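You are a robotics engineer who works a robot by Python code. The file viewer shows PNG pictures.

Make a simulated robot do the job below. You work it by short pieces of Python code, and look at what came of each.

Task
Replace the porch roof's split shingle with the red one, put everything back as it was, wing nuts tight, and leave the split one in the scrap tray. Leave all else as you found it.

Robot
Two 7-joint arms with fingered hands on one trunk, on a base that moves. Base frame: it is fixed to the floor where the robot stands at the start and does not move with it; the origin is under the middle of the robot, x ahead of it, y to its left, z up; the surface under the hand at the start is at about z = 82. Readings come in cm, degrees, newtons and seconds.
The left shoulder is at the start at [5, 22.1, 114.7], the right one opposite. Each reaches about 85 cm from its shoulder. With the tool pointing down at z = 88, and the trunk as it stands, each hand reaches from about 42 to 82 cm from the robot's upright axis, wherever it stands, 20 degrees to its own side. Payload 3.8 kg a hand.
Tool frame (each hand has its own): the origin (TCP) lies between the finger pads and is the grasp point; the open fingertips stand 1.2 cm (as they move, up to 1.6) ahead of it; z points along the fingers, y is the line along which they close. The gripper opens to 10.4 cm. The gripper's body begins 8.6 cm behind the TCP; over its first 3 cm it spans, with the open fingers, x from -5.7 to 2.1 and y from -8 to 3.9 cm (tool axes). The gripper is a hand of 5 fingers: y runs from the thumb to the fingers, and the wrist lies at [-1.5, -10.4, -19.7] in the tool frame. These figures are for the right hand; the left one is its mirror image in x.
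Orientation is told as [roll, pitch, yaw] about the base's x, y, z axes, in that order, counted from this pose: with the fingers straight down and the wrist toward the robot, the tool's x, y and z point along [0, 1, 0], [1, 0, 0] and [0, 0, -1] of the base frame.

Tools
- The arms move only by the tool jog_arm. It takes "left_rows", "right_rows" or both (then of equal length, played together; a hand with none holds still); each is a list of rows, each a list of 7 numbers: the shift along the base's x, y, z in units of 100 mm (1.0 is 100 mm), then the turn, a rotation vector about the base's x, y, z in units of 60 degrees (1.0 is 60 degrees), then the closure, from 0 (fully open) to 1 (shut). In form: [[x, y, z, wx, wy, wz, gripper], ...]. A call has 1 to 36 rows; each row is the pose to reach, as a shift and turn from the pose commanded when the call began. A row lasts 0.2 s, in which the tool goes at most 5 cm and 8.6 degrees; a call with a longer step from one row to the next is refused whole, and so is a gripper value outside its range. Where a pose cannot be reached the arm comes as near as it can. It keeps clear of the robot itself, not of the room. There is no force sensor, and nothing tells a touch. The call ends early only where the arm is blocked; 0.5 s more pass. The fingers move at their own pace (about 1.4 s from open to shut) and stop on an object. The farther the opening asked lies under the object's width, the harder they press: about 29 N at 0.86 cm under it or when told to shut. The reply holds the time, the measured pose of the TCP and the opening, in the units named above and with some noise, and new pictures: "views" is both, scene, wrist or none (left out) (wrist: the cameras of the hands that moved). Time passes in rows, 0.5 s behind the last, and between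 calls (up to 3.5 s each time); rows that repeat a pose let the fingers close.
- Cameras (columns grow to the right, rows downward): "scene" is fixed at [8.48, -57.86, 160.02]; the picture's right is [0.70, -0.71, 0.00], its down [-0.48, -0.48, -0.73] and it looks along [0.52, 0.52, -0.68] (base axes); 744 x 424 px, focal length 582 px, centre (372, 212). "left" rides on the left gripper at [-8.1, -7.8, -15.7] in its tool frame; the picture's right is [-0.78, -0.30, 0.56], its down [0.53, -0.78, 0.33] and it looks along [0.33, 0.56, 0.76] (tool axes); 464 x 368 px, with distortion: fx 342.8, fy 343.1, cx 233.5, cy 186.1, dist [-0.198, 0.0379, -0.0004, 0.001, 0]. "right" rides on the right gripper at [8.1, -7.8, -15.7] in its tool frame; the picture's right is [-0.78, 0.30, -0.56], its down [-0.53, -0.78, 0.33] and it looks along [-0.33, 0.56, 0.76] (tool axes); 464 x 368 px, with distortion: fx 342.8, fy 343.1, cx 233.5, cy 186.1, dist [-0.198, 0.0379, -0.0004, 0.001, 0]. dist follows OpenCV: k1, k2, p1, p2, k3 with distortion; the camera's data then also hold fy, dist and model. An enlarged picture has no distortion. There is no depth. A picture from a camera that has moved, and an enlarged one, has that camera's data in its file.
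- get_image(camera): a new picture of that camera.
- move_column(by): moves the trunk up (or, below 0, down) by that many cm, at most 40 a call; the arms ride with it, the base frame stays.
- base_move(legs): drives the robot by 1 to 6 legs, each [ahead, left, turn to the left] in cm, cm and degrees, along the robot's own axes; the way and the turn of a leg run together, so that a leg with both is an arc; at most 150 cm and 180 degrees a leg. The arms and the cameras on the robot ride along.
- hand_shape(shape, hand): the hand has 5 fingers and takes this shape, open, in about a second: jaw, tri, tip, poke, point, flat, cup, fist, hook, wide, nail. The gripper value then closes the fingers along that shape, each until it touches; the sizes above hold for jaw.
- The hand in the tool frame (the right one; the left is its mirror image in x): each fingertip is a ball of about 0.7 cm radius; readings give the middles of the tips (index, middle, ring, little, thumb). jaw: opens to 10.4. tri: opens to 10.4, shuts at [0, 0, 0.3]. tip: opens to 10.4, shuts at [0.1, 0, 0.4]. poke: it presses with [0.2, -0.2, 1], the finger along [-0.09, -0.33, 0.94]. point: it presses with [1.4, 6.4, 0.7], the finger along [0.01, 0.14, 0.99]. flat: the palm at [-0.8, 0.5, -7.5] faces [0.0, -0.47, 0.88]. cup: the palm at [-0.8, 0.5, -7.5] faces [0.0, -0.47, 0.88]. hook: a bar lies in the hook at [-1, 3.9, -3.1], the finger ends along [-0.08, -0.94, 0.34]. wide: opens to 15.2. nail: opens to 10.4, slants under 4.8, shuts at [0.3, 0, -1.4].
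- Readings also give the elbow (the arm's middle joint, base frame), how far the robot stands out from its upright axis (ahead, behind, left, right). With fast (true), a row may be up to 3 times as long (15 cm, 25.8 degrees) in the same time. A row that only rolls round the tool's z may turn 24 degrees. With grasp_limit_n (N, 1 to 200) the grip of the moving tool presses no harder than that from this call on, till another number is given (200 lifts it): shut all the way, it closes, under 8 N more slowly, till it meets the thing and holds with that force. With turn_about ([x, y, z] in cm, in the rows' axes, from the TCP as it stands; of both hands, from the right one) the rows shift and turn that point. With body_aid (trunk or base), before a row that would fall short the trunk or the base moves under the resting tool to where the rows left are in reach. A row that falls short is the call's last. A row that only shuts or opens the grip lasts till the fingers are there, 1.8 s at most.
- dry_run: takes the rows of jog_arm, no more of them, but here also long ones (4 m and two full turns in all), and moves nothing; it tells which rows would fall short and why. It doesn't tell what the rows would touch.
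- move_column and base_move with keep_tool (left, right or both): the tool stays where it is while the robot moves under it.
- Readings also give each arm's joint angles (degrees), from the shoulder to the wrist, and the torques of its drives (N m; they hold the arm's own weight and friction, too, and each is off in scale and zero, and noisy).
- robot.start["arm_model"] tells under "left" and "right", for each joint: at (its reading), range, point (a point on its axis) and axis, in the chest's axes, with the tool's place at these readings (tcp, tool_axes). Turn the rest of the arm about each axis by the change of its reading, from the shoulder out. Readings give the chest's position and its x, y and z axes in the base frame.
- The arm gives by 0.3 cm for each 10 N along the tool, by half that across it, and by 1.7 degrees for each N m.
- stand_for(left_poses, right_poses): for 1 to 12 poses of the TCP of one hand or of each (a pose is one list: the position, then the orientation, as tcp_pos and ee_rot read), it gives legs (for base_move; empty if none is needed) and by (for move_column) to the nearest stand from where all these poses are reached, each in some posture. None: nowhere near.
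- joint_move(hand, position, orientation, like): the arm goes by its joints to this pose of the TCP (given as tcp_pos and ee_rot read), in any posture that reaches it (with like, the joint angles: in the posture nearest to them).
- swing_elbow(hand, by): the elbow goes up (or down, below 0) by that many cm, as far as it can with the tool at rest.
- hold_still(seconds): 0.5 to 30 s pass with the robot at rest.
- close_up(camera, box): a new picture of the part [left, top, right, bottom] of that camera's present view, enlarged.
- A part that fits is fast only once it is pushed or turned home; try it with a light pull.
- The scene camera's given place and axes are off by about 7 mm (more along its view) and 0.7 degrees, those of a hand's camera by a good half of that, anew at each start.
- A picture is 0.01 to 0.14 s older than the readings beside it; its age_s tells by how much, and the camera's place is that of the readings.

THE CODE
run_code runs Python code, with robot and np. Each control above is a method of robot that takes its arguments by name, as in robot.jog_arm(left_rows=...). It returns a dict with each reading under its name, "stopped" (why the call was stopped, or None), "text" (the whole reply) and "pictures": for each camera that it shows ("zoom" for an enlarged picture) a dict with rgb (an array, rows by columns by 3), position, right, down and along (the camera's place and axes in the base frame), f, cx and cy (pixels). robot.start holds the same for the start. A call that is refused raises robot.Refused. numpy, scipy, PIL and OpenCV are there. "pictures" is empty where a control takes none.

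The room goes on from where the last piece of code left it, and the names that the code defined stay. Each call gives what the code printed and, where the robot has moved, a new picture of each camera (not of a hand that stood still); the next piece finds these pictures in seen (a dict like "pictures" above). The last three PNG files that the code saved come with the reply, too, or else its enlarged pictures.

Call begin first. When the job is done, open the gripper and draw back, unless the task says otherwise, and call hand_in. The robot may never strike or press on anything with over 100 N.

Request:
begin()

```text
The code runs in /workdir/runs/start0.
time: 0.0
left_tcp_pos: [59.41, 15.84, 102.41]
left_ee_rot: [0.0, 0.1, 0.0]
left_grip_width: 10.34
left_shape: jaw
left_fingertips: [[-0.57, 5.81, 0.28], [1.1, 5.91, 0.34], [2.87, 6.07, 0.07], [4.3, 5.68, -1.85], [0.01, -5.91, 0.22]]
left_joint angles: [58.8, 15.6, -20.5, 99.1, 20.0, -106.1, 23.0]
left_joint torques: [17.08, 3.14, 4.6, 5.59, -0.28, 0.65, -0.22]
left_elbow: [28.74, 29.17, 98.67]
right_tcp_pos: [42.84, -35.6, 101.34]
right_ee_rot: [-0.1, 0.0, 0.0]
right_grip_width: 10.35
right_shape: jaw
right_fingertips: [[0.55, 5.77, 0.3], [-1.06, 6.01, 0.41], [-2.78, 5.94, -0.02], [-4.33, 5.66, -1.83], [0.0, -5.93, 0.14]]
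right_joint angles: [32.9, 118.8, -23.8, 129.9, 91.3, -44.4, 36.2]
right_joint torques: [5.59, 8.13, 6.91, -3.22, -0.4, 0.53, -0.04]
right_elbow: [1.88, -48.09, 127.49]
trunk travel left (down, up): [-22.5, 23.1]
robot x, y, heading: [0.46, -0.14, -0.2]
stands out: [67.0, 31.6, 35.8, 56.0]
chest position: [1.13, 0.01, 115.27]
chest axes: [[0.99, 0.0, -0.1411], [0.0, 1.0, 0.0001], [0.1411, -0.0001, 0.99]]
at 0 s; pictures: scene, right, left
```

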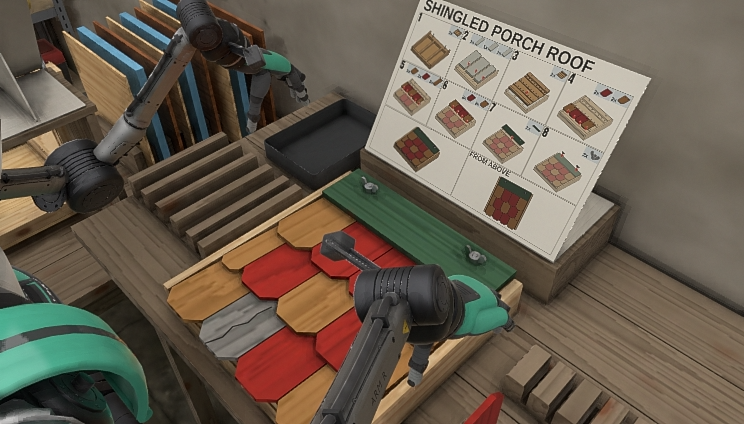

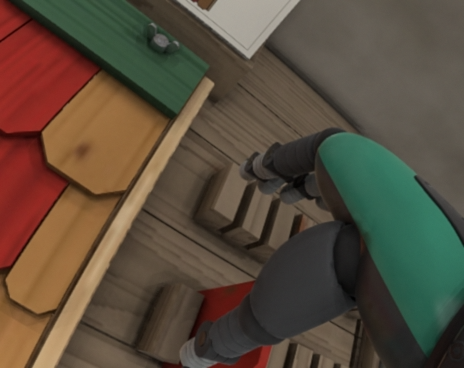

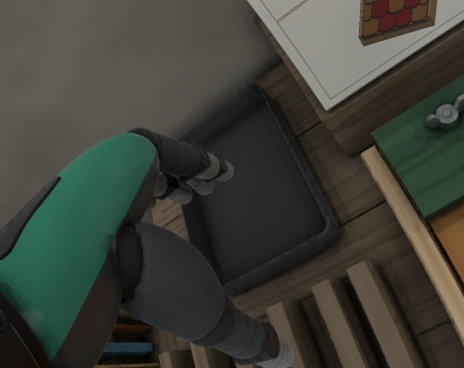

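```python
import numpy as np, PIL.Image as I, cv2, json
print(robot.start.keys())
print(robot.start['arm_model'])
r=robot.close_up(camera='scene', box=[365,0,655,265]); print(r['text'])
I.fromarray(r['pictures']['zoom']['rgb']).save('a.png')
r=robot.close_up(camera='scene', box=[150,150,540,424])
I.fromarray(r['pictures']['zoom']['rgb']).save('b.png')
print(r['pictures']['zoom']['rgb'].shape)
```

```text
dict_keys(['stopped', 'text', 'time', 'left_tcp_pos', 'left_ee_rot', 'left_grip_width', 'left_shape', 'left_fingertips', 'left_joint angles', 'left_joint torques', 'left_elbow', 'right_tcp_pos', 'right_ee_rot', 'right_grip_width', 'right_shape', 'right_fingertips', 'right_joint angles', 'right_joint torques', 'right_elbow', 'trunk travel left (down, up)', 'robot x, y, heading', 'stands out', 'chest position', 'chest axes', 'pictures', 'arm_model'])
{'left': {'at': [58.84, 15.64, -20.51, 99.15, 19.99, -106.15, 23.04], 'range': [[-66.0, 170.0], [-23.0, 147.0], [-147.0, 147.0], [2.0, 144.0], [-164.0, 164.0], [-115.0, 115.0], [-172.0, 172.0]], 'point': [[3.97, 15.22, 0.02], [3.97, 22.12, 0.02], [11.19, 24.48, -4.34], [29.71, 28.99, -12.3], [36.86, 25.67, -4.77], [46.39, 17.29, 13.57], [50.29, 17.29, 9.69]], 'axis': [[0.0, -1.0, 0.0001], [0.5172, 0.0, 0.8558], [-0.8242, -0.2695, 0.4981], [0.0348, -0.902, -0.4304], [-0.4271, 0.3759, -0.8224], [-0.2762, -0.9203, -0.2772], [-0.7083, -0.0001, 0.7059]], 'slides': [False, False, False, False, False, False, False], 'tcp': [59.51, 15.79, -4.48], 'tool_axes': [[-0.0001, 1.0, 0.0], [0.99, 0.0001, 0.1408], [0.1408, 0.0, -0.99]]}, 'right': {'at': [32.92, 118.79, -23.77, 129.85, 91.35, -44.35, 36.16], 'range': [[-66.0, 170.0], [-23.0, 147.0], [-147.0, 147.0], [2.0, 144.0], [-164.0, 164.0], [-115.0, 115.0], [-172.0, 172.0]], 'point': [[3.97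, -15.2, 0.02], [3.97, -22.1, 0.02], [1.68, -29.78, 3.57], [-0.84, -48.27, 12.42], [9.89, -46.3, 12.62], [30.07, -37.1, 10.29], [33.97, -37.1, 6.41]], 'axis': [[0.0, -1.0, 0.0001], [-0.8393, 0.0, -0.5437], [-0.2618, -0.8764, 0.4042], [-0.0978, 0.4407, 0.8923], [0.9049, 0.4126, -0.1046], [0.4164, -0.8074, 0.4181], [0.7086, 0.0001, -0.7056]], 'slides': [False, False, False, False, False, False, False], 'tcp': [43.19, -35.59, -7.76], 'tool_axes': [[-0.0001, 1.0, 0.0], [0.99, 0.0001, 0.1412], [0.1412, 0.0, -0.99]]}}
1.60 times; it has an f, cx and cy of its own
(424, 744, 3)
at 0 s; pictures: a.png, b.png
```

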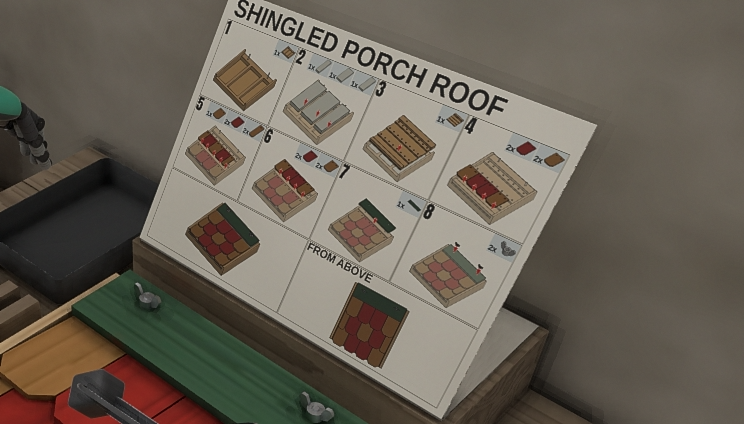

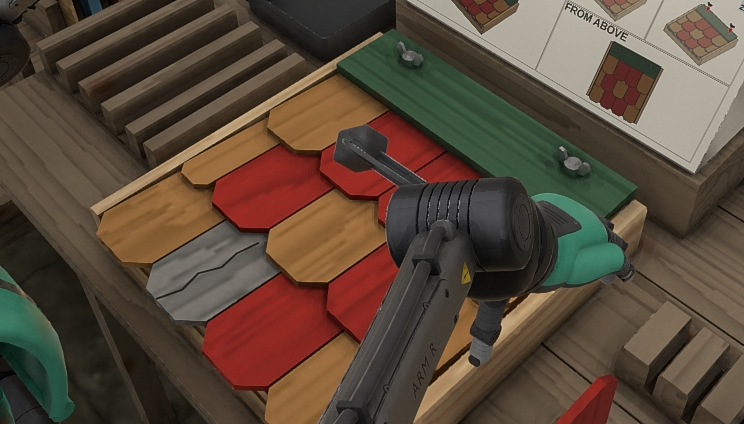

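```python
def zoom(cam,box,name=None):
    r=robot.close_up(camera=cam, box=list(box)); p=r['pictures']['zoom']
    if name: I.fromarray(p['rgb']).save(name)
    return p
ims=[]
for box in [[400,15,500,95],[460,40,560,120],[540,70,640,150],[385,65,485,145],[460,110,560,190],[520,135,620,215]]:
    p=zoom('scene',box); ims.append(p['rgb'])
print(p.keys(), ims[0].shape)
I.fromarray(np.vstack(ims[0:2])).save('a.png');I.fromarray(np.vstack(ims[2:4])).save('b.png');I.fromarray(np.vstack(ims[4:6])).save('c.png')
```

```text
dict_keys(['position', 'right', 'down', 'along', 'f', 'cx', 'cy', 'age_s', 'rgb']) (424, 744, 3)
at 0 s; pictures: a.png, b.png, c.png
```

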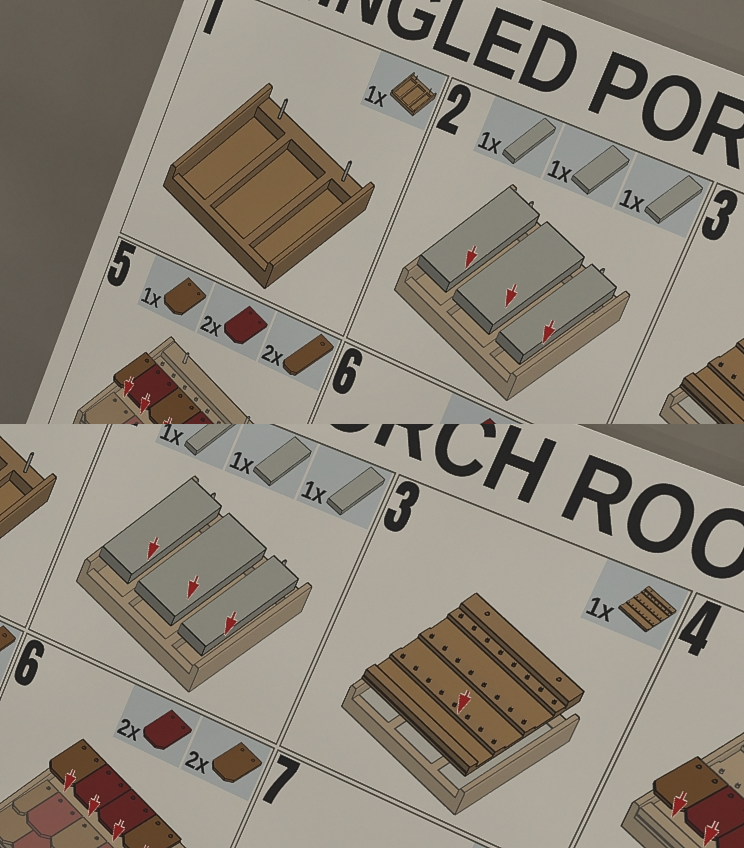

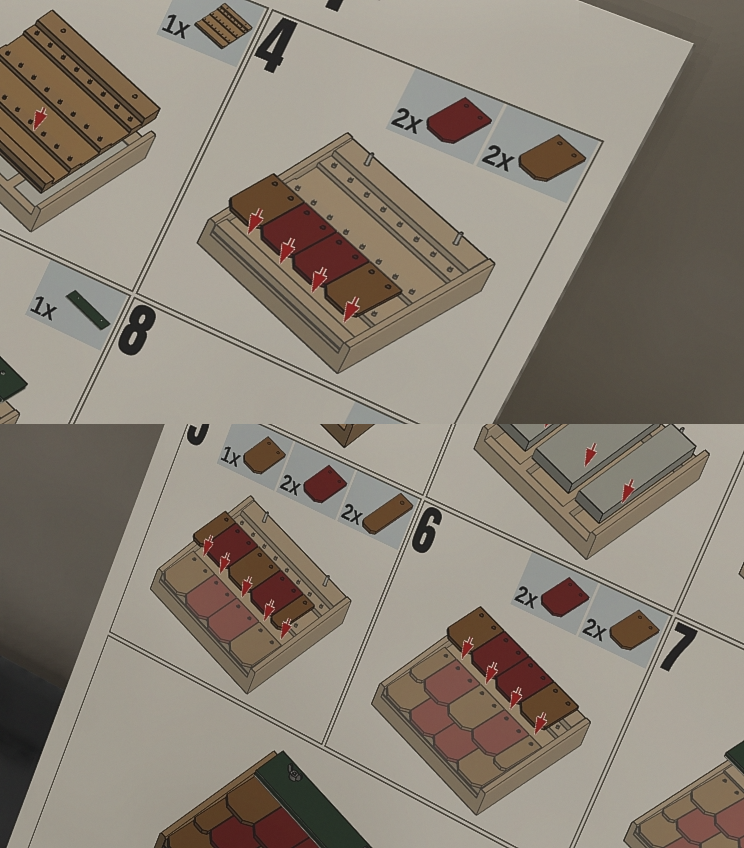

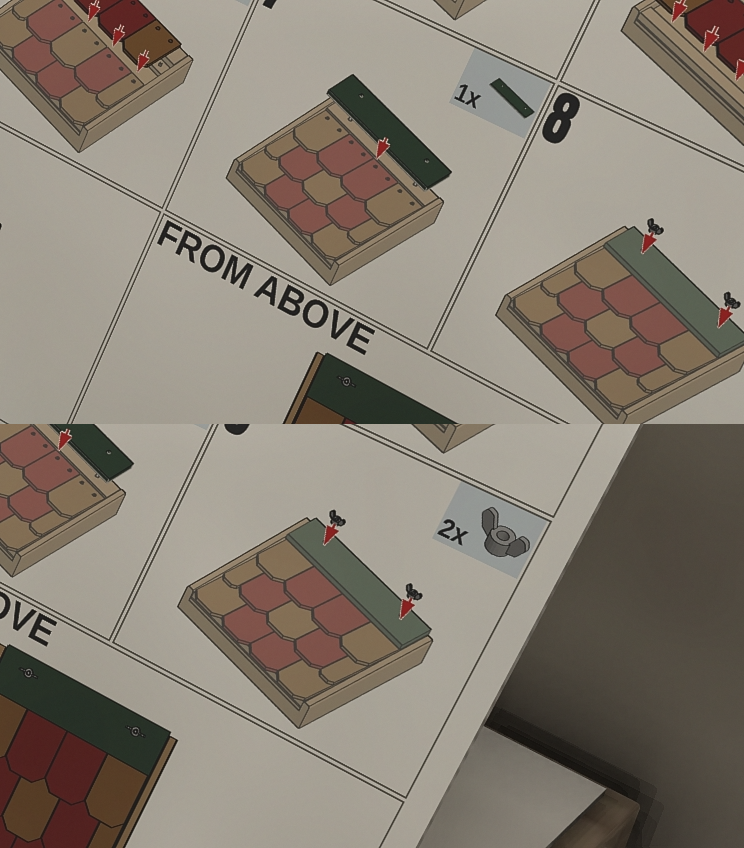

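```python
from scipy.spatial.transform import Rotation as Rot
import time, pickle
np.set_printoptions(precision=2,suppress=True,linewidth=150)
R0=np.array([[0,1,0],[1,0,0],[0,0,-1.]]).T
def rpy2R(a): return Rot.from_euler('xyz',a,degrees=True).as_matrix()@R0
def R2rpy(R): return Rot.from_matrix(R@R0.T).as_euler('xyz',degrees=True)
def camR(p):
    M=np.array([p['right'],p['down'],p['along']],float).T
    u,s,vt=np.linalg.svd(M); return u@vt
def Kof(p):
    return np.array([[p['f'],0,p['cx']],[0,p.get('fy',p['f']),p['cy']],[0,0,1.]]), np.array(p.get('dist',[0,0,0,0,0]),float)
def ray(p,uv):
    K,d=Kof(p)
    n=cv2.undistortPointsIter(np.array([[uv]],float),K,d,None,None,(3,50,1e-9))[0,0]
    v=camR(p)@np.array([n[0],n[1],1]); return np.array(p['position'],float), v/np.linalg.norm(v)
def onz(p,uv,z):
    o,v=ray(p,uv); return o+v*(z-o[2])/v[2]
def onplane(p,uv,P,n):
    o,v=ray(p,uv); return o+v*((np.array(P)-o)@n)/(v@n)
def proj(p,X):
    K,d=Kof(p); X=np.atleast_2d(np.array(X,float)); c=(X-np.array(p['position']))@camR(p)
    uv,_=cv2.projectPoints(c,np.zeros(3),np.zeros(3),K,d); return uv[:,0,:]
def tri(obs):
    A=np.zeros((3,3));b=np.zeros(3);rs=[]
    for p,uv in obs:
        o,v=ray(p,uv);M=np.eye(3)-np.outer(v,v);A+=M;b+=M@o;rs.append((o,M))
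    X=np.linalg.solve(A,b); return X,[round(float(np.linalg.norm(M@(X-o))),2) for o,M in rs]
P0=robot.start['pictures']
for k in P0: print(k,{a:b for a,b in P0[k].items() if a!='rgb'})
S=P0['scene']
print('nutL',tri([(S,(369,186)),(P0['left'],(445,115))]))
print('nutR',tri([(S,(476,256)),(P0['right'],(160,42))]))
print('ridge far L',tri([(S,(359,169)),(P0['left'],(371,134))]))
print('ridge near L',tri([(S,(322,189)),(P0['left'],(423,216))]))
print('ridge far R',tri([(S,(516,271)),(P0['right'],(209,65))]))
for n,uv in dict(tablecorner=(71,227),tray1=(265,145),tray2=(345,100),rack=(128,178),rack2=(200,255),rrack=(505,385),red=(495,395)).items(): print(n,onz(S,uv,82),onz(S,uv,85))
```

```text
scene {'position': array([  8.48, -57.86, 160.02]), 'right': array([ 0.7 , -0.71,  0.  ]), 'down': array([-0.48, -0.48, -0.73]), 'along': array([ 0.52,  0.52, -0.68]), 'f': 582.5, 'cx': 372.0, 'cy': 212.0, 'age_s': 0.108}
right {'position': array([ 34.89, -27.48, 117.23]), 'right': array([ 0.3 , -0.78,  0.56]), 'down': array([-0.78, -0.54, -0.33]), 'along': array([ 0.56, -0.33, -0.76]), 'f': 342.8, 'cx': 233.5, 'cy': 186.1, 'fy': 343.1, 'dist': array([-0.2 ,  0.04, -0.  ,  0.  ,  0.  ]), 'model': 'radial', 'age_s': 0.122}
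left {'position': array([ 51.63,   7.56, 118.24]), 'right': array([-0.3 , -0.78, -0.56]), 'down': array([-0.78,  0.54, -0.33]), 'along': array([ 0.56,  0.34, -0.76]), 'f': 342.8, 'cx': 233.5, 'cy': 186.1, 'fy': 343.1, 'dist': array([-0.2 ,  0.04, -0.  ,  0.  ,  0.  ]), 'model': 'radial', 'age_s': 0.125}
nutL (array([65.43, -0.42, 91.42]), [0.36, 0.36])
nutR (array([ 66.53, -24.38,  89.65]), [0.5, 0.5])
ridge far L (array([68.49,  5.34, 90.37]), [0.39, 0.39])
ridge near L (array([59.42,  5.67, 90.85]), [0.28, 0.28])
ridge far R (array([ 68.7 , -30.73,  89.43]), [0.39, 0.39])
tablecorner [24.9  39.63 82.  ] [24.27 35.88 85.  ]
tray1 [67.43 34.3  82.  ] [65.16 30.76 85.  ]
tray2 [93.08 35.2  82.  ] [89.83 31.62 85.  ]
rack [39.92 45.48 82.  ] [38.71 41.51 85.  ]
rack2 [38.21 15.72 82.  ] [37.07 12.89 85.  ]
rrack [ 55.43 -39.4   82.  ] [ 53.62 -40.11  85.  ]
red [ 53.03 -39.31  82.  ] [ 51.32 -40.02  85.  ]
at 0 s; pictures: none, as the robot has not moved
```

```python
last=dict(robot.start)
cmd={h:[np.array(last[h+'_tcp_pos'],float),rpy2R(last[h+'_ee_rot']),0.0] for h in ('left','right')}
def upd(r):
    global last
    last=r; return r
def sync(h):
    cmd[h][0]=np.array(last[h+'_tcp_pos'],float); cmd[h][1]=rpy2R(last[h+'_ee_rot'])
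def show(h=None):
    for k in ([h] if h else ['left','right']):
        print(k,'pos',last[k+'_tcp_pos'],'rot',last[k+'_ee_rot'],'w',last[k+'_grip_width'],'q',last[k+'_joint angles'],'err',np.array(last[k+'_tcp_pos'])-cmd[k][0],'t',last['time'])
def mkrows(h,wps,step=4.0,astep=7.5):
    # wps: list of (pos,R,grip[,n]); absolute
    p0,Rr0,g0=cmd[h]; p,R,g=p0,Rr0,g0; out=[]
    for w in wps:
        p1=p if w[0] is None else np.array(w[0],float); R1=R if w[1] is None else w[1]; g1=g if w[2] is None else w[2]
        rv=Rot.from_matrix(R1@R.T).as_rotvec()
        n=max(1,int(np.ceil(np.linalg.norm(p1-p)/step-1e-6)),int(np.ceil(np.degrees(np.linalg.norm(rv))/astep-1e-6)))
        if len(w)>3: n=max(n,w[3])
        for i in range(1,n+1):
            t=i/n; out.append((p+(p1-p)*t,Rot.from_rotvec(rv*t).as_matrix()@R,g1))
        p,R,g=p1,R1,g1
    return out
def torows(h,ps):
    p0,Rr0,g0=cmd[h]
    return [list(map(float,np.r_[(p-p0)/10,np.degrees(Rot.from_matrix(R@Rr0.T).as_rotvec())/60,g])) for p,R,g in ps]
def play(h,ps,views=None,quiet=False,**kw):
    r=None
    while ps:
        # chunk, keep the turn under 170 deg
        n=0
        while n<min(36,len(ps)) and Rot.from_matrix(ps[n][1]@cmd[h][1].T).magnitude()<np.radians(165): n+=1
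        ch,ps=ps[:n],ps[n:]
        a={h+'_rows':torows(h,ch)}; a.update(kw)
        if views and not ps: a['views']=views
        r=upd(robot.jog_arm(**a))
        cmd[h]=[ch[-1][0].copy(),ch[-1][1].copy(),ch[-1][2]]
        if r['stopped']:
            print('STOPPED',r['stopped']); print(r['text']); sync(h); break
    if not quiet: show(h)
    return r
def go(h,pos=None,R=None,g=None,step=4.0,astep=7.5,n=1,**kw):
    if R is not None and np.shape(R)==(3,): R=rpy2R(R)
    return play(h,mkrows(h,[(pos,R,g,n)],step,astep),**kw)
def dry(h,wps):
    ps=[]; p,R,g=cmd[h]
    for w in wps:
        p=p if w[0] is None else np.array(w[0],float); R=R if w[1] is None else (rpy2R(w[1]) if np.shape(w[1])==(3,) else w[1]); ps.append((p,R,g))
    r=robot.dry_run(**{h+'_rows':torows(h,ps)}); return r['text']
def pic(cam,name=None):
    p=robot.get_image(camera=cam)['pictures'][cam]
    if name: I.fromarray(p['rgb']).save(name)
    return p
print(dry('right',[([35,-55,112],[0,0,0])]))
r=go('right',[35,-55,112],[0,0,0])
print(r['text'])
```

```text
every row is in reach
right fingertips at the last pose, as now bent (base frame): [[40.7, -54.4, 111.8], [40.8, -56.1, 111.7], [40.8, -57.8, 112.1], [40.6, -59.3, 114.0], [29.0, -55.0, 111.9]]
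right pos [34.84, -55.12, 111.97] rot [0.0, -0.1, 0.1] w 10.36 q [62.3, 126.4, -44.9, 103.4, 122.4, -62.9, -14.5] err [-0.16 -0.12 -0.03] t 1.8
time: 1.8
left_tcp_pos: [59.42, 15.82, 102.38]
left_ee_rot: [0.0, 0.1, 0.0]
left_grip_width: 10.34
left_shape: jaw
left_fingertips: [[-0.57, 5.81, 0.28], [1.1, 5.91, 0.34], [2.87, 6.07, 0.07], [4.3, 5.68, -1.85], [0.01, -5.91, 0.22]]
left_joint angles: [58.8, 15.6, -20.5, 99.1, 20.0, -106.1, 23.0]
left_joint torques: [17.54, 2.91, 4.51, 5.39, -0.28, 0.69, -0.26]
left_elbow: [28.74, 29.17, 98.67]
right_tcp_pos: [34.84, -55.12, 111.97]
right_ee_rot: [0.0, -0.1, 0.1]
right_grip_width: 10.36
right_shape: jaw
right_fingertips: [[0.55, 5.77, 0.3], [-1.06, 6.01, 0.41], [-2.78, 5.94, -0.02], [-4.33, 5.66, -1.83], [0.0, -5.93, 0.14]]
right_joint angles: [62.3, 126.4, -44.9, 103.4, 122.4, -62.9, -14.5]
right_joint torques: [1.55, 7.23, 8.1, -2.77, 0.04, 0.6, -0.02]
right_elbow: [-6.28, -46.87, 125.95]
right joints allow a turn about the tool's z of: [190.0, -70.0]
trunk travel left (down, up): [-22.5, 23.1]
robot x, y, heading: [0.46, -0.14, -0.2]
stands out: [67.0, 31.6, 35.8, 61.4]
chest position: [1.11, -0.0, 115.27]
chest axes: [[0.99, 0.0, -0.1409], [0.0, 1.0, 0.0001], [0.1409, -0.0001, 0.99]]
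at 2 s; pictures: scene, right
```

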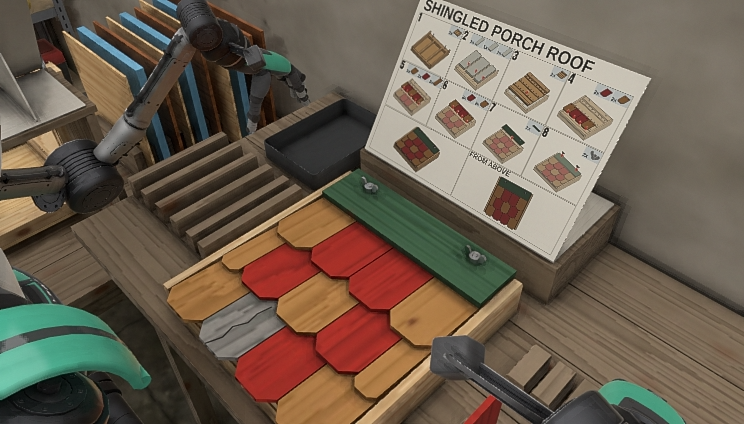

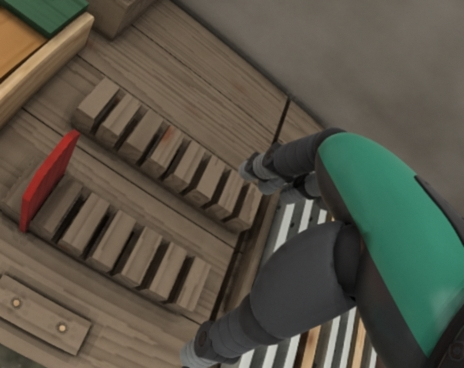

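```python
S=seen['scene']; 
p1=zoom('right',[0,60,290,368],'a.png')
p2=zoom('scene',[150,150,540,424],'b.png')
p3=zoom('scene',[60,80,380,290],'c.png')
print({a:b for a,b in p1.items() if a!='rgb'})
```

```text
{'position': array([ 26.93, -47.13, 127.85]), 'right': array([ 0.3 , -0.78,  0.56]), 'down': array([-0.77, -0.54, -0.33]), 'along': array([ 0.56, -0.33, -0.76]), 'f': 350.3, 'cx': 289.7, 'cy': 148.9, 'age_s': 0.11}
at 2 s; pictures: a.png, b.png, c.png
```

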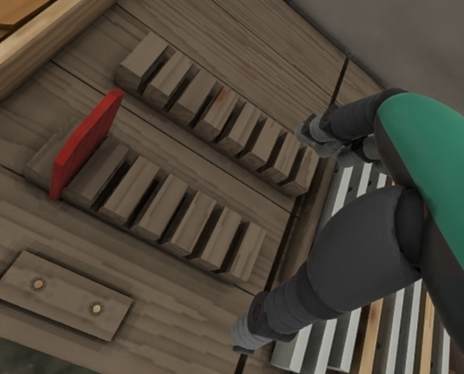

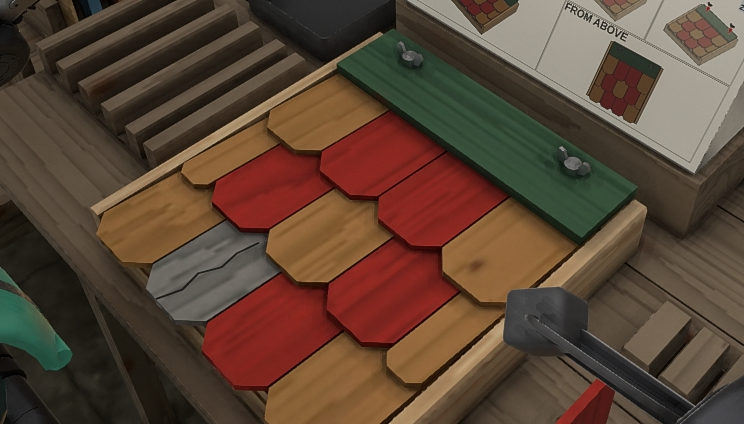

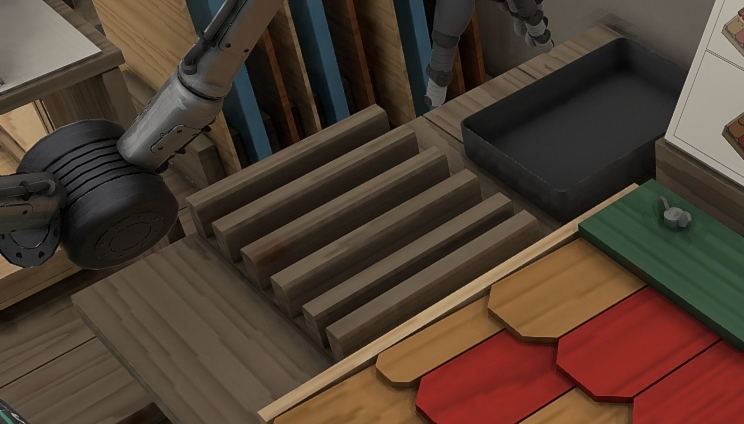

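```python
views={}
def snap(key,cam,box=None):
    p=pic(cam) if box is None else zoom(cam,box)
    p=dict(p); p['cam']=cam
    if cam!='scene':
        p['tcp']=np.array(last[cam+'_tcp_pos']); p['R']=rpy2R(last[cam+'_ee_rot'])
    views[key]=p; return p
def save(p,name='a.png',s=1):
    im=I.fromarray(p['rgb'] if isinstance(p,dict) else p)
    if s!=1: im=im.resize((int(im.width*s),int(im.height*s)),I.LANCZOS)
    im.save(name)
r=go('right',[38,-28,112],[0,0,30])
save(snap('r1','right'),'a.png',2)
r=robot.get_image(camera='right'); print(r['text'])
```

```text
right pos [37.79, -28.31, 111.91] rot [0.1, 0.1, 29.8] w 10.36 q [46.2, 112.6, -12.2, 128.5, 120.7, -62.6, 1.7] err [-0.21 -0.31 -0.09] t 3.7
taken
at 4 s; pictures: scene, right, a.png
```

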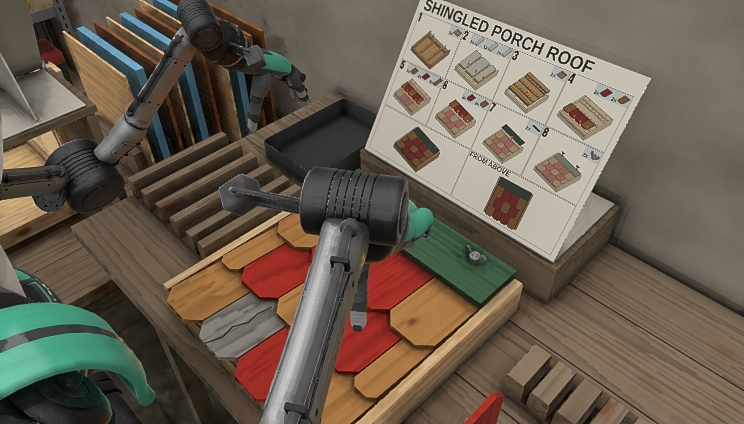

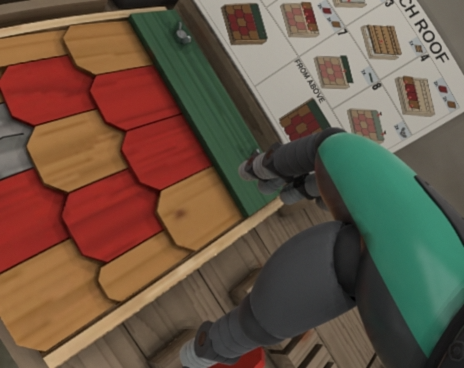

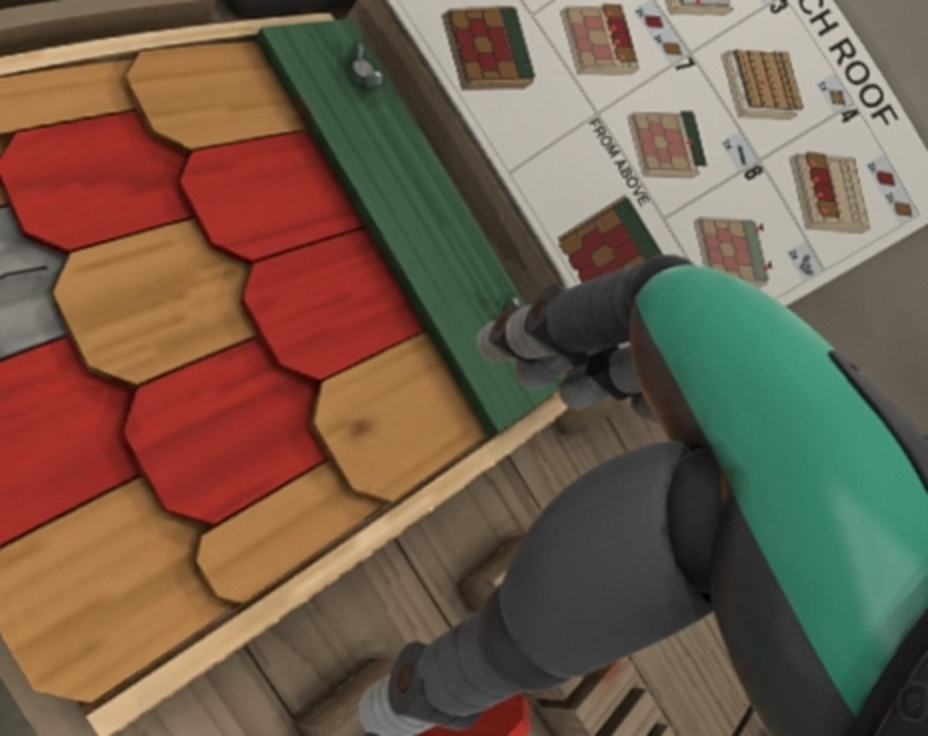

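```python
def hold(s=0.5,h=None,quiet=False):
    r=upd(robot.hold_still(seconds=s))
    if not quiet: show(h)
    return r
def hires(cam,box=None,nx=3,ny=3,key=None):
    W,H=(744,424) if cam=='scene' else (464,368)
    if box is None: box=[0,0,W,H]
    tiles=[]
    xs=np.linspace(box[0],box[2],nx+1); ys=np.linspace(box[1],box[3],ny+1)
    for j in range(ny):
        for i in range(nx):
            m=3
            b=[max(0,xs[i]-m),max(0,ys[j]-m),min(W,xs[i+1]+m),min(H,ys[j+1]+m)]
            tiles.append(zoom(cam,[float(v) for v in b]))
    f=float(np.median([t['f'] for t in tiles]))
    lo=np.min([[-t['cx']/t['f'],-t['cy']/t['f']] for t in tiles],0); hi=np.max([[(t['rgb'].shape[1]-t['cx'])/t['f'],(t['rgb'].shape[0]-t['cy'])/t['f']] for t in tiles],0)
    w,h=np.ceil((hi-lo)*f).astype(int); cx,cy=-lo*f
    acc=np.zeros((h,w,3),np.float32); wt=np.zeros((h,w),np.float32)
    for t in tiles:
        s=f/t['f']; A=np.array([[s,0,cx-s*t['cx']],[0,s,cy-s*t['cy']]])
        th,tw=t['rgb'].shape[:2]
        m=np.minimum.outer(np.minimum(np.arange(th),np.arange(th)[::-1]),np.minimum(np.arange(tw),np.arange(tw)[::-1])).astype(np.float32).clip(0,15)
        mm=cv2.warpAffine(m,A,(w,h)); acc+=cv2.warpAffine(t['rgb'].astype(np.float32),A,(w,h),flags=cv2.INTER_CUBIC)*mm[...,None]; wt+=mm
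    p={k:np.mean([t[k] for t in tiles],0) for k in ('position','right','down','along')}
    p.update(f=f,cx=cx,cy=cy,rgb=(acc/np.maximum(wt,1e-6)[...,None]).clip(0,255).astype(np.uint8),cam=cam)
    p['spread']=np.std([t['position'] for t in tiles],0)
    if cam!='scene':
        p['tcp']=np.array(last[cam+'_tcp_pos']); p['R']=rpy2R(last[cam+'_ee_rot'])
    if key: views[key]=p
    return p
hold(1.0)
hold(1.0)
t=time.time(); p=hires('right',key='r1'); print(time.time()-t,p['rgb'].shape,p['f'],p['spread'],p['position'])
save(p)
```

```text
left pos [59.44, 15.83, 102.37] rot [0.0, 0.1, 0.0] w 10.34 q [58.9, 15.6, -20.5, 99.1, 20.0, -106.1, 23.0] err [ 0.03 -0.01 -0.04] t 4.7
right pos [37.8, -28.3, 111.93] rot [0.3, 0.0, 29.7] w 10.36 q [46.4, 112.5, -12.5, 128.5, 120.8, -62.4, 1.6] err [-0.2  -0.3  -0.07] t 4.7
left pos [59.43, 15.83, 102.37] rot [0.0, 0.1, 0.0] w 10.34 q [58.9, 15.6, -20.5, 99.1, 20.0, -106.1, 23.0] err [ 0.02 -0.01 -0.04] t 5.7
right pos [37.79, -28.3, 111.94] rot [0.3, 0.0, 29.7] w 10.36 q [46.4, 112.5, -12.5, 128.5, 120.8, -62.4, 1.6] err [-0.21 -0.3  -0.06] t 5.7
8.146312236785889 (1114, 1392, 3) 852.1 [0. 0. 0.] [ 27.   -25.28 127.76]
at 6 s; pictures: scene, a.png
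```

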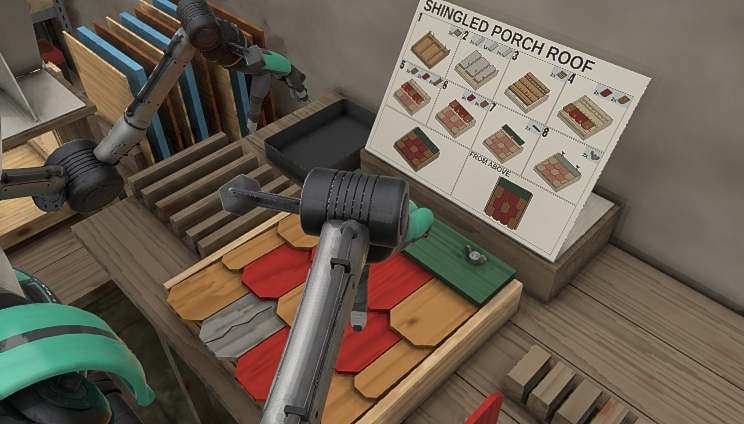

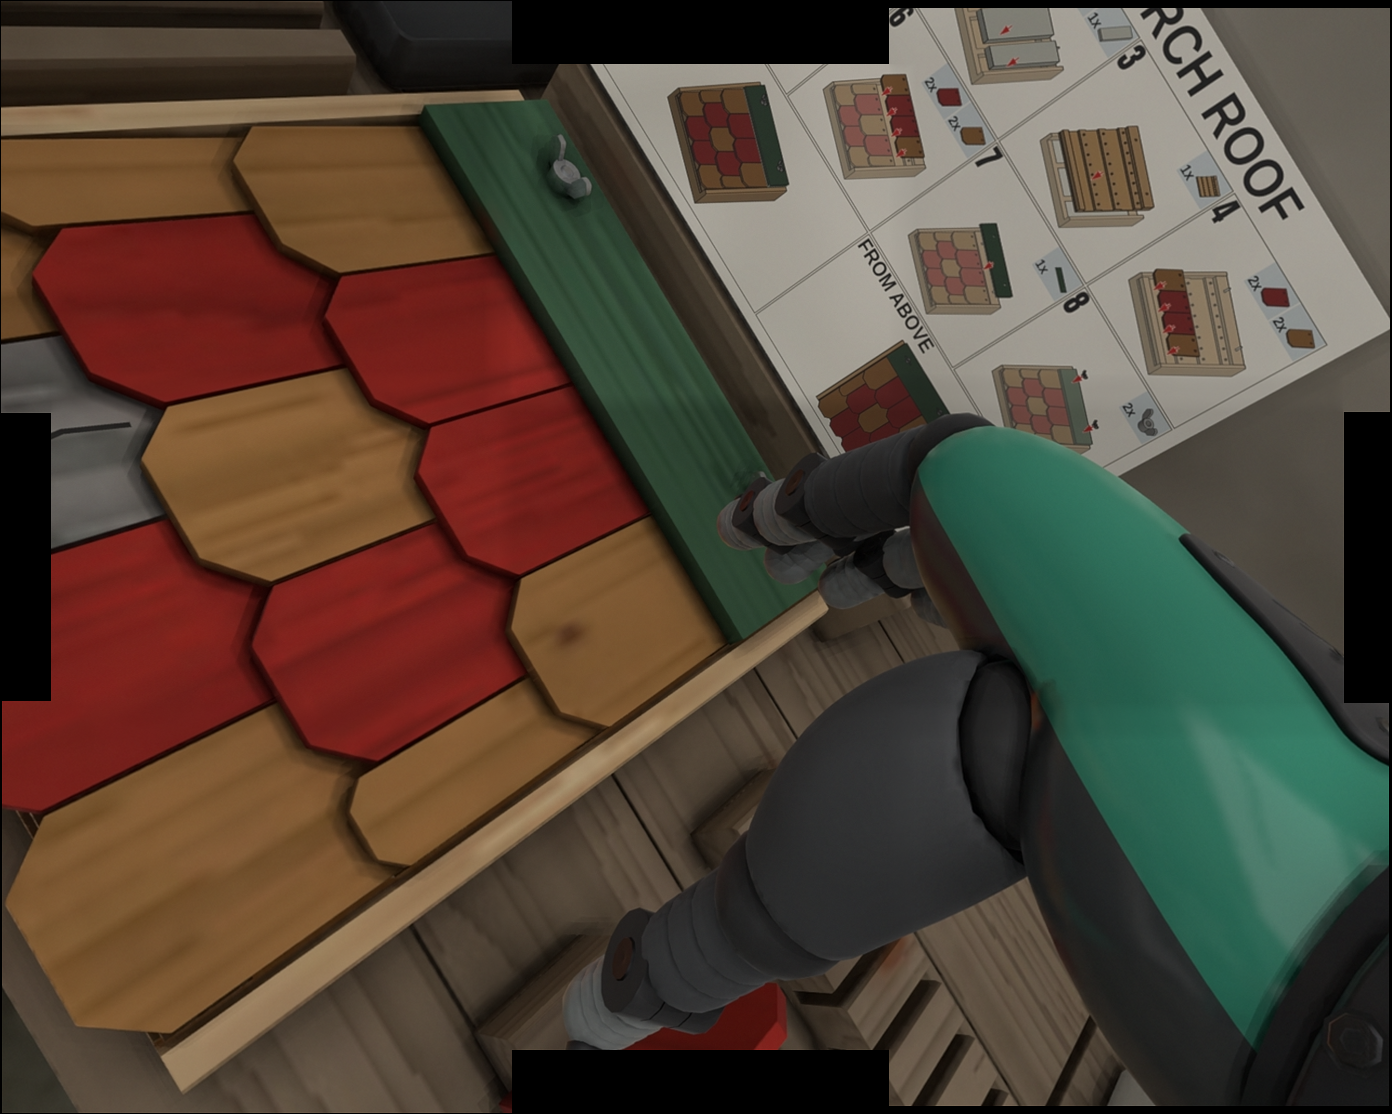

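```python
poses={'r2':([30,-15,108],[0,0,30]),'r3':([38,-5,108],[0,0,-15]),'r4':([45,-32,108],[0,0,70]),'r5':([32,-25,104],[0,-22,30]),'r6':([45,-17,106],[-15,22,15])}
for k,(p_,a_) in poses.items():
    print(k,dry('right',[(p_,a_)]).split('\n')[0])
```

```text
r2 right hand would fall short: row 1 (row 1: joint 4 at its end (1 is at the shoulder); short by 6.1 cm and 0.0 degrees; the last pose is in reach with the trunk moved by -10.0 cm; with body_aid the robot looks for a place from which the rows are in reach)
r3 every row is in reach
r4 every row is in reach
r5 right hand would fall short: row 1 (row 1: joint 4 at its end (1 is at the shoulder); short by 5.3 cm and 11.0 degrees; the last pose is in reach with the trunk moved by -15.0 cm; with body_aid the robot looks for a place from which the rows are in reach)
r6 every row is in reach
at 6 s; pictures: scene
```

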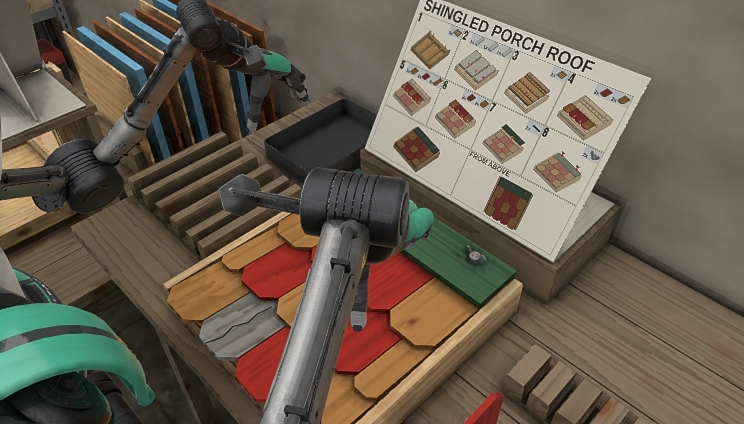

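```python
poses={'r2':([40,-18,108],[0,15,35]),'r3':([40,-5,108],[0,0,-15]),'r6':([45,-17,106],[-15,22,15]),'r4':([45,-32,108],[0,0,70]),'r5':([44,-40,104],[20,-10,45])}
for k,(p_,a_) in poses.items():
    d=dry('right',[(p_,a_)]).split('\n')[0]
    if not d.startswith('every'): print(k,d); continue
    go('right',p_,a_,quiet=True); hold(1.0,'right'); hires('right',key=k)
def sheet(keys,name='a.png',s=0.5,cols=3):
    ims=[cv2.resize(views[k]['rgb'],(696,557),interpolation=cv2.INTER_AREA) for k in keys]
    while len(ims)%cols: ims.append(ims[0]*0)
    I.fromarray(np.vstack([np.hstack(ims[i:i+cols]) for i in range(0,len(ims),cols)])).save(name)
sheet([k for k in poses if k in views])
```

```text
right pos [39.78, -17.7, 107.7] rot [0.1, 14.8, 35.1] w 10.36 q [-3.5, 131.5, 29.4, 123.2, 127.1, -56.6, 10.6] err [-0.22  0.3  -0.3 ] t 8.6
right pos [39.94, -4.86, 107.96] rot [0.3, -0.1, -15.1] w 10.36 q [-36.2, 146.8, 74.4, 126.8, 90.6, -85.8, 104.7] err [-0.06  0.14 -0.04] t 11.6
right pos [44.97, -17.05, 105.88] rot [-14.7, 22.0, 15.1] w 10.36 q [-43.3, 133.6, 68.9, 111.8, 97.2, -85.7, 38.6] err [-0.03 -0.05 -0.12] t 14.4
right pos [45.09, -31.87, 108.2] rot [0.0, 0.1, 69.8] w 10.36 q [-46.4, 100.9, 71.9, 99.1, 126.9, -80.8, -48.1] err [0.09 0.13 0.2 ] t 18.0
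right pos [43.95, -39.84, 104.1] rot [20.1, -10.0, 45.0] w 10.36 q [-48.9, 89.7, 66.1, 88.9, 136.3, -78.6, -42.3] err [-0.05  0.16  0.1 ] t 20.5
at 21 s; pictures: scene, right
```

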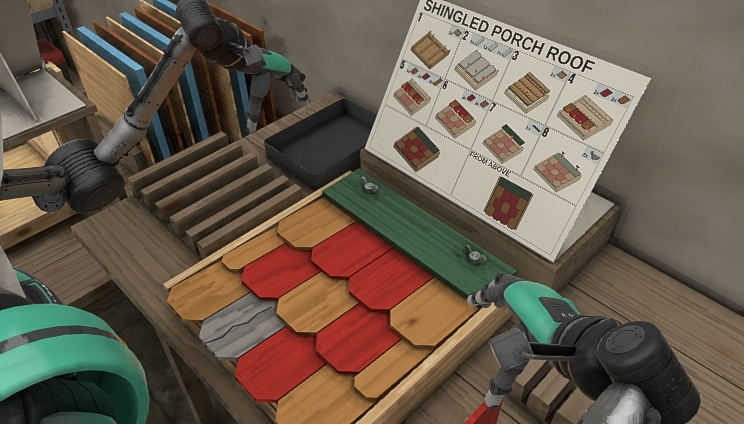

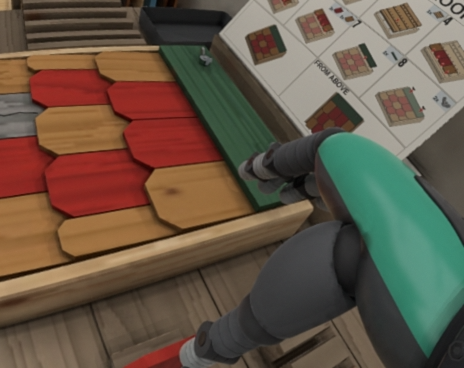

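```python
sheet(['r2','r3','r6','r4'],'s1.png',cols=2); save(views['r5'],'s2.png'); print(last['text'])
```

```text
time: 20.5
left_tcp_pos: [59.46, 15.86, 102.47]
left_ee_rot: [0.0, 0.1, 0.0]
left_grip_width: 10.34
left_shape: jaw
left_fingertips: [[-0.57, 5.81, 0.28], [1.1, 5.91, 0.34], [2.87, 6.07, 0.07], [4.3, 5.68, -1.85], [0.01, -5.91, 0.22]]
left_joint angles: [59.0, 15.6, -20.5, 99.2, 20.0, -106.3, 23.0]
left_joint torques: [17.19, 3.17, 5.05, 5.36, -0.18, 0.66, -0.19]
left_elbow: [28.75, 28.85, 98.77]
right_tcp_pos: [43.95, -39.84, 104.1]
right_ee_rot: [20.1, -10.0, 45.0]
right_grip_width: 10.36
right_shape: jaw
right_fingertips: [[0.55, 5.77, 0.3], [-1.06, 6.01, 0.41], [-2.78, 5.94, -0.02], [-4.33, 5.66, -1.83], [0.0, -5.93, 0.14]]
right_joint angles: [-48.9, 89.7, 66.1, 88.9, 136.3, -78.6, -42.3]
right_joint torques: [8.13, 6.48, 8.21, -0.27, 0.86, 0.26, -0.07]
right_elbow: [7.8, -51.13, 115.05]
trunk travel left (down, up): [-22.5, 23.1]
robot x, y, heading: [0.46, -0.14, -0.2]
stands out: [67.0, 31.6, 35.7, 60.8]
chest position: [1.12, -0.08, 115.06]
chest axes: [[0.9898, 0.0, -0.1422], [0.0, 1.0, 0.0001], [0.1422, -0.0001, 0.9898]]
at 21 s; pictures: s1.png, s2.png
```

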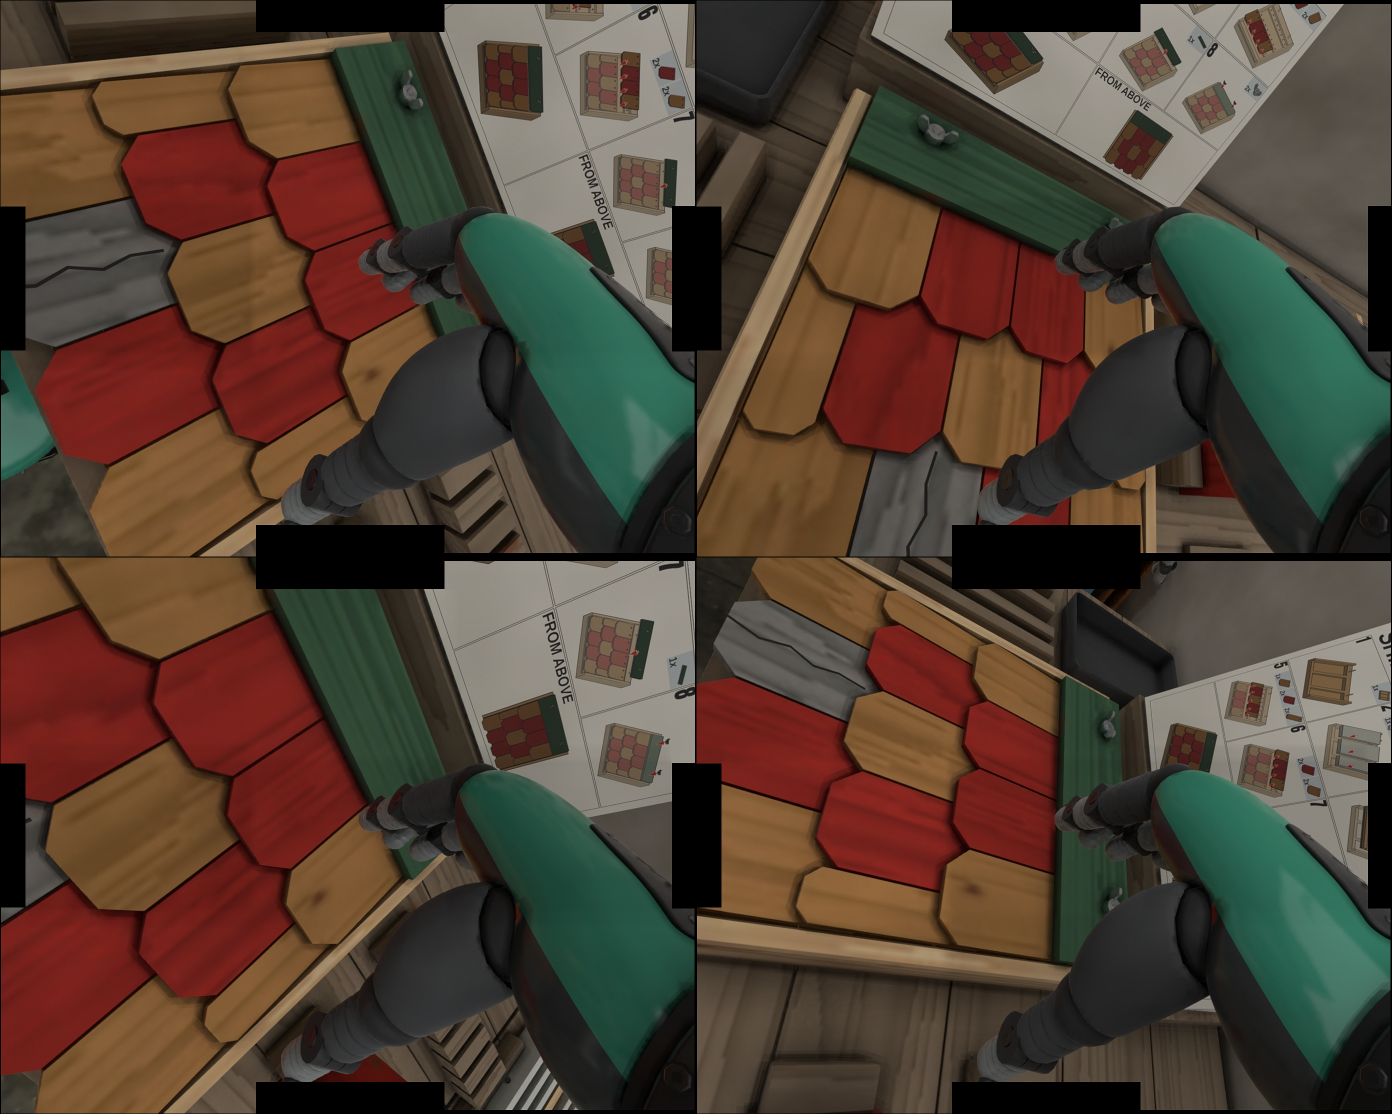

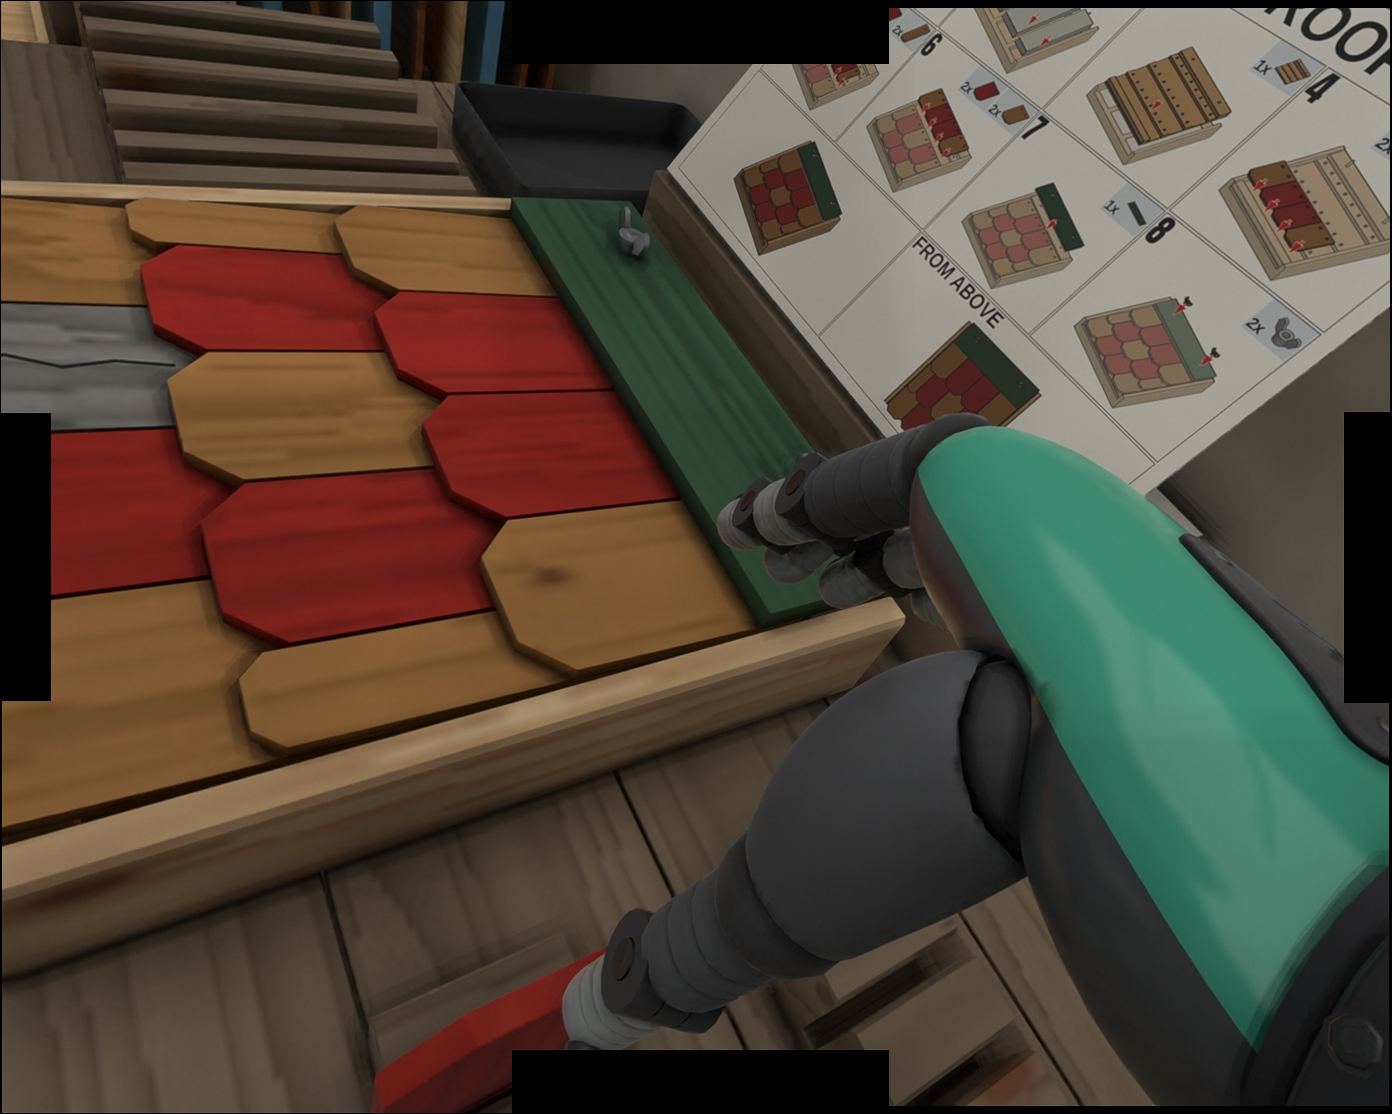

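```python
go('right',[42,-52,110],[0,0,20]); hold(0.5,quiet=True)
hires('right',key='r7')
hires('scene',box=[60,0,700,424],nx=3,ny=3,key='s0')
poses={'l1':([48,10,108],[0,0,-20]),'l2':([42,0,110],[0,12,-35]),'l3':([42,-12,108],[0,0,10]),'l4':([48,8,108],[0,0,-65]),'l5':([46,18,104],[-20,-10,-45])}
for k,(p_,a_) in poses.items():
    d=dry('left',[(p_,a_)]).split('\n')[0]
    if not d.startswith('every'): print(k,d); continue
    go('left',p_,a_,quiet=True); hold(1.0,'left'); hires('left',key=k)
sheet([k for k in poses if k in views]+['r7'],'s1.png',cols=2); save(views['s0'],'s2.png')
```

```text
right pos [41.93, -52.29, 110.03] rot [0.3, -0.2, 20.0] w 10.36 q [-38.1, 82.1, 76.9, 92.5, 100.7, -86.4, -22.1] err [-0.07 -0.29  0.03] t 22.0
left pos [47.9, 10.15, 107.88] rot [0.0, -0.2, -20.1] w 10.34 q [62.8, 22.6, -25.1, 119.2, 44.4, -115.4, 28.2] err [-0.1   0.15 -0.12] t 25.4
left pos [41.99, -0.26, 109.97] rot [0.4, 11.9, -35.2] w 10.34 q [84.9, 18.1, -47.0, 109.4, 68.7, -112.8, 39.8] err [-0.01 -0.26 -0.03] t 28.2
left pos [41.79, -12.21, 107.95] rot [-0.1, -0.2, 9.9] w 10.34 q [113.4, 1.7, -81.2, 97.8, 69.7, -106.2, 100.5] err [-0.21 -0.21 -0.05] t 31.8
left pos [48.01, 7.75, 108.04] rot [0.0, -0.2, -65.1] w 10.34 q [95.8, 48.5, -65.7, 106.0, 99.3, -75.0, -6.6] err [ 0.01 -0.25  0.04] t 35.2
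left pos [46.07, 17.95, 103.76] rot [-19.8, -10.2, -44.9] w 10.34 q [79.3, 75.6, -60.9, 113.0, 116.5, -58.0, -8.8] err [ 0.07 -0.05 -0.24] t 37.6
at 38 s; pictures: scene, right, left, s1.png
```

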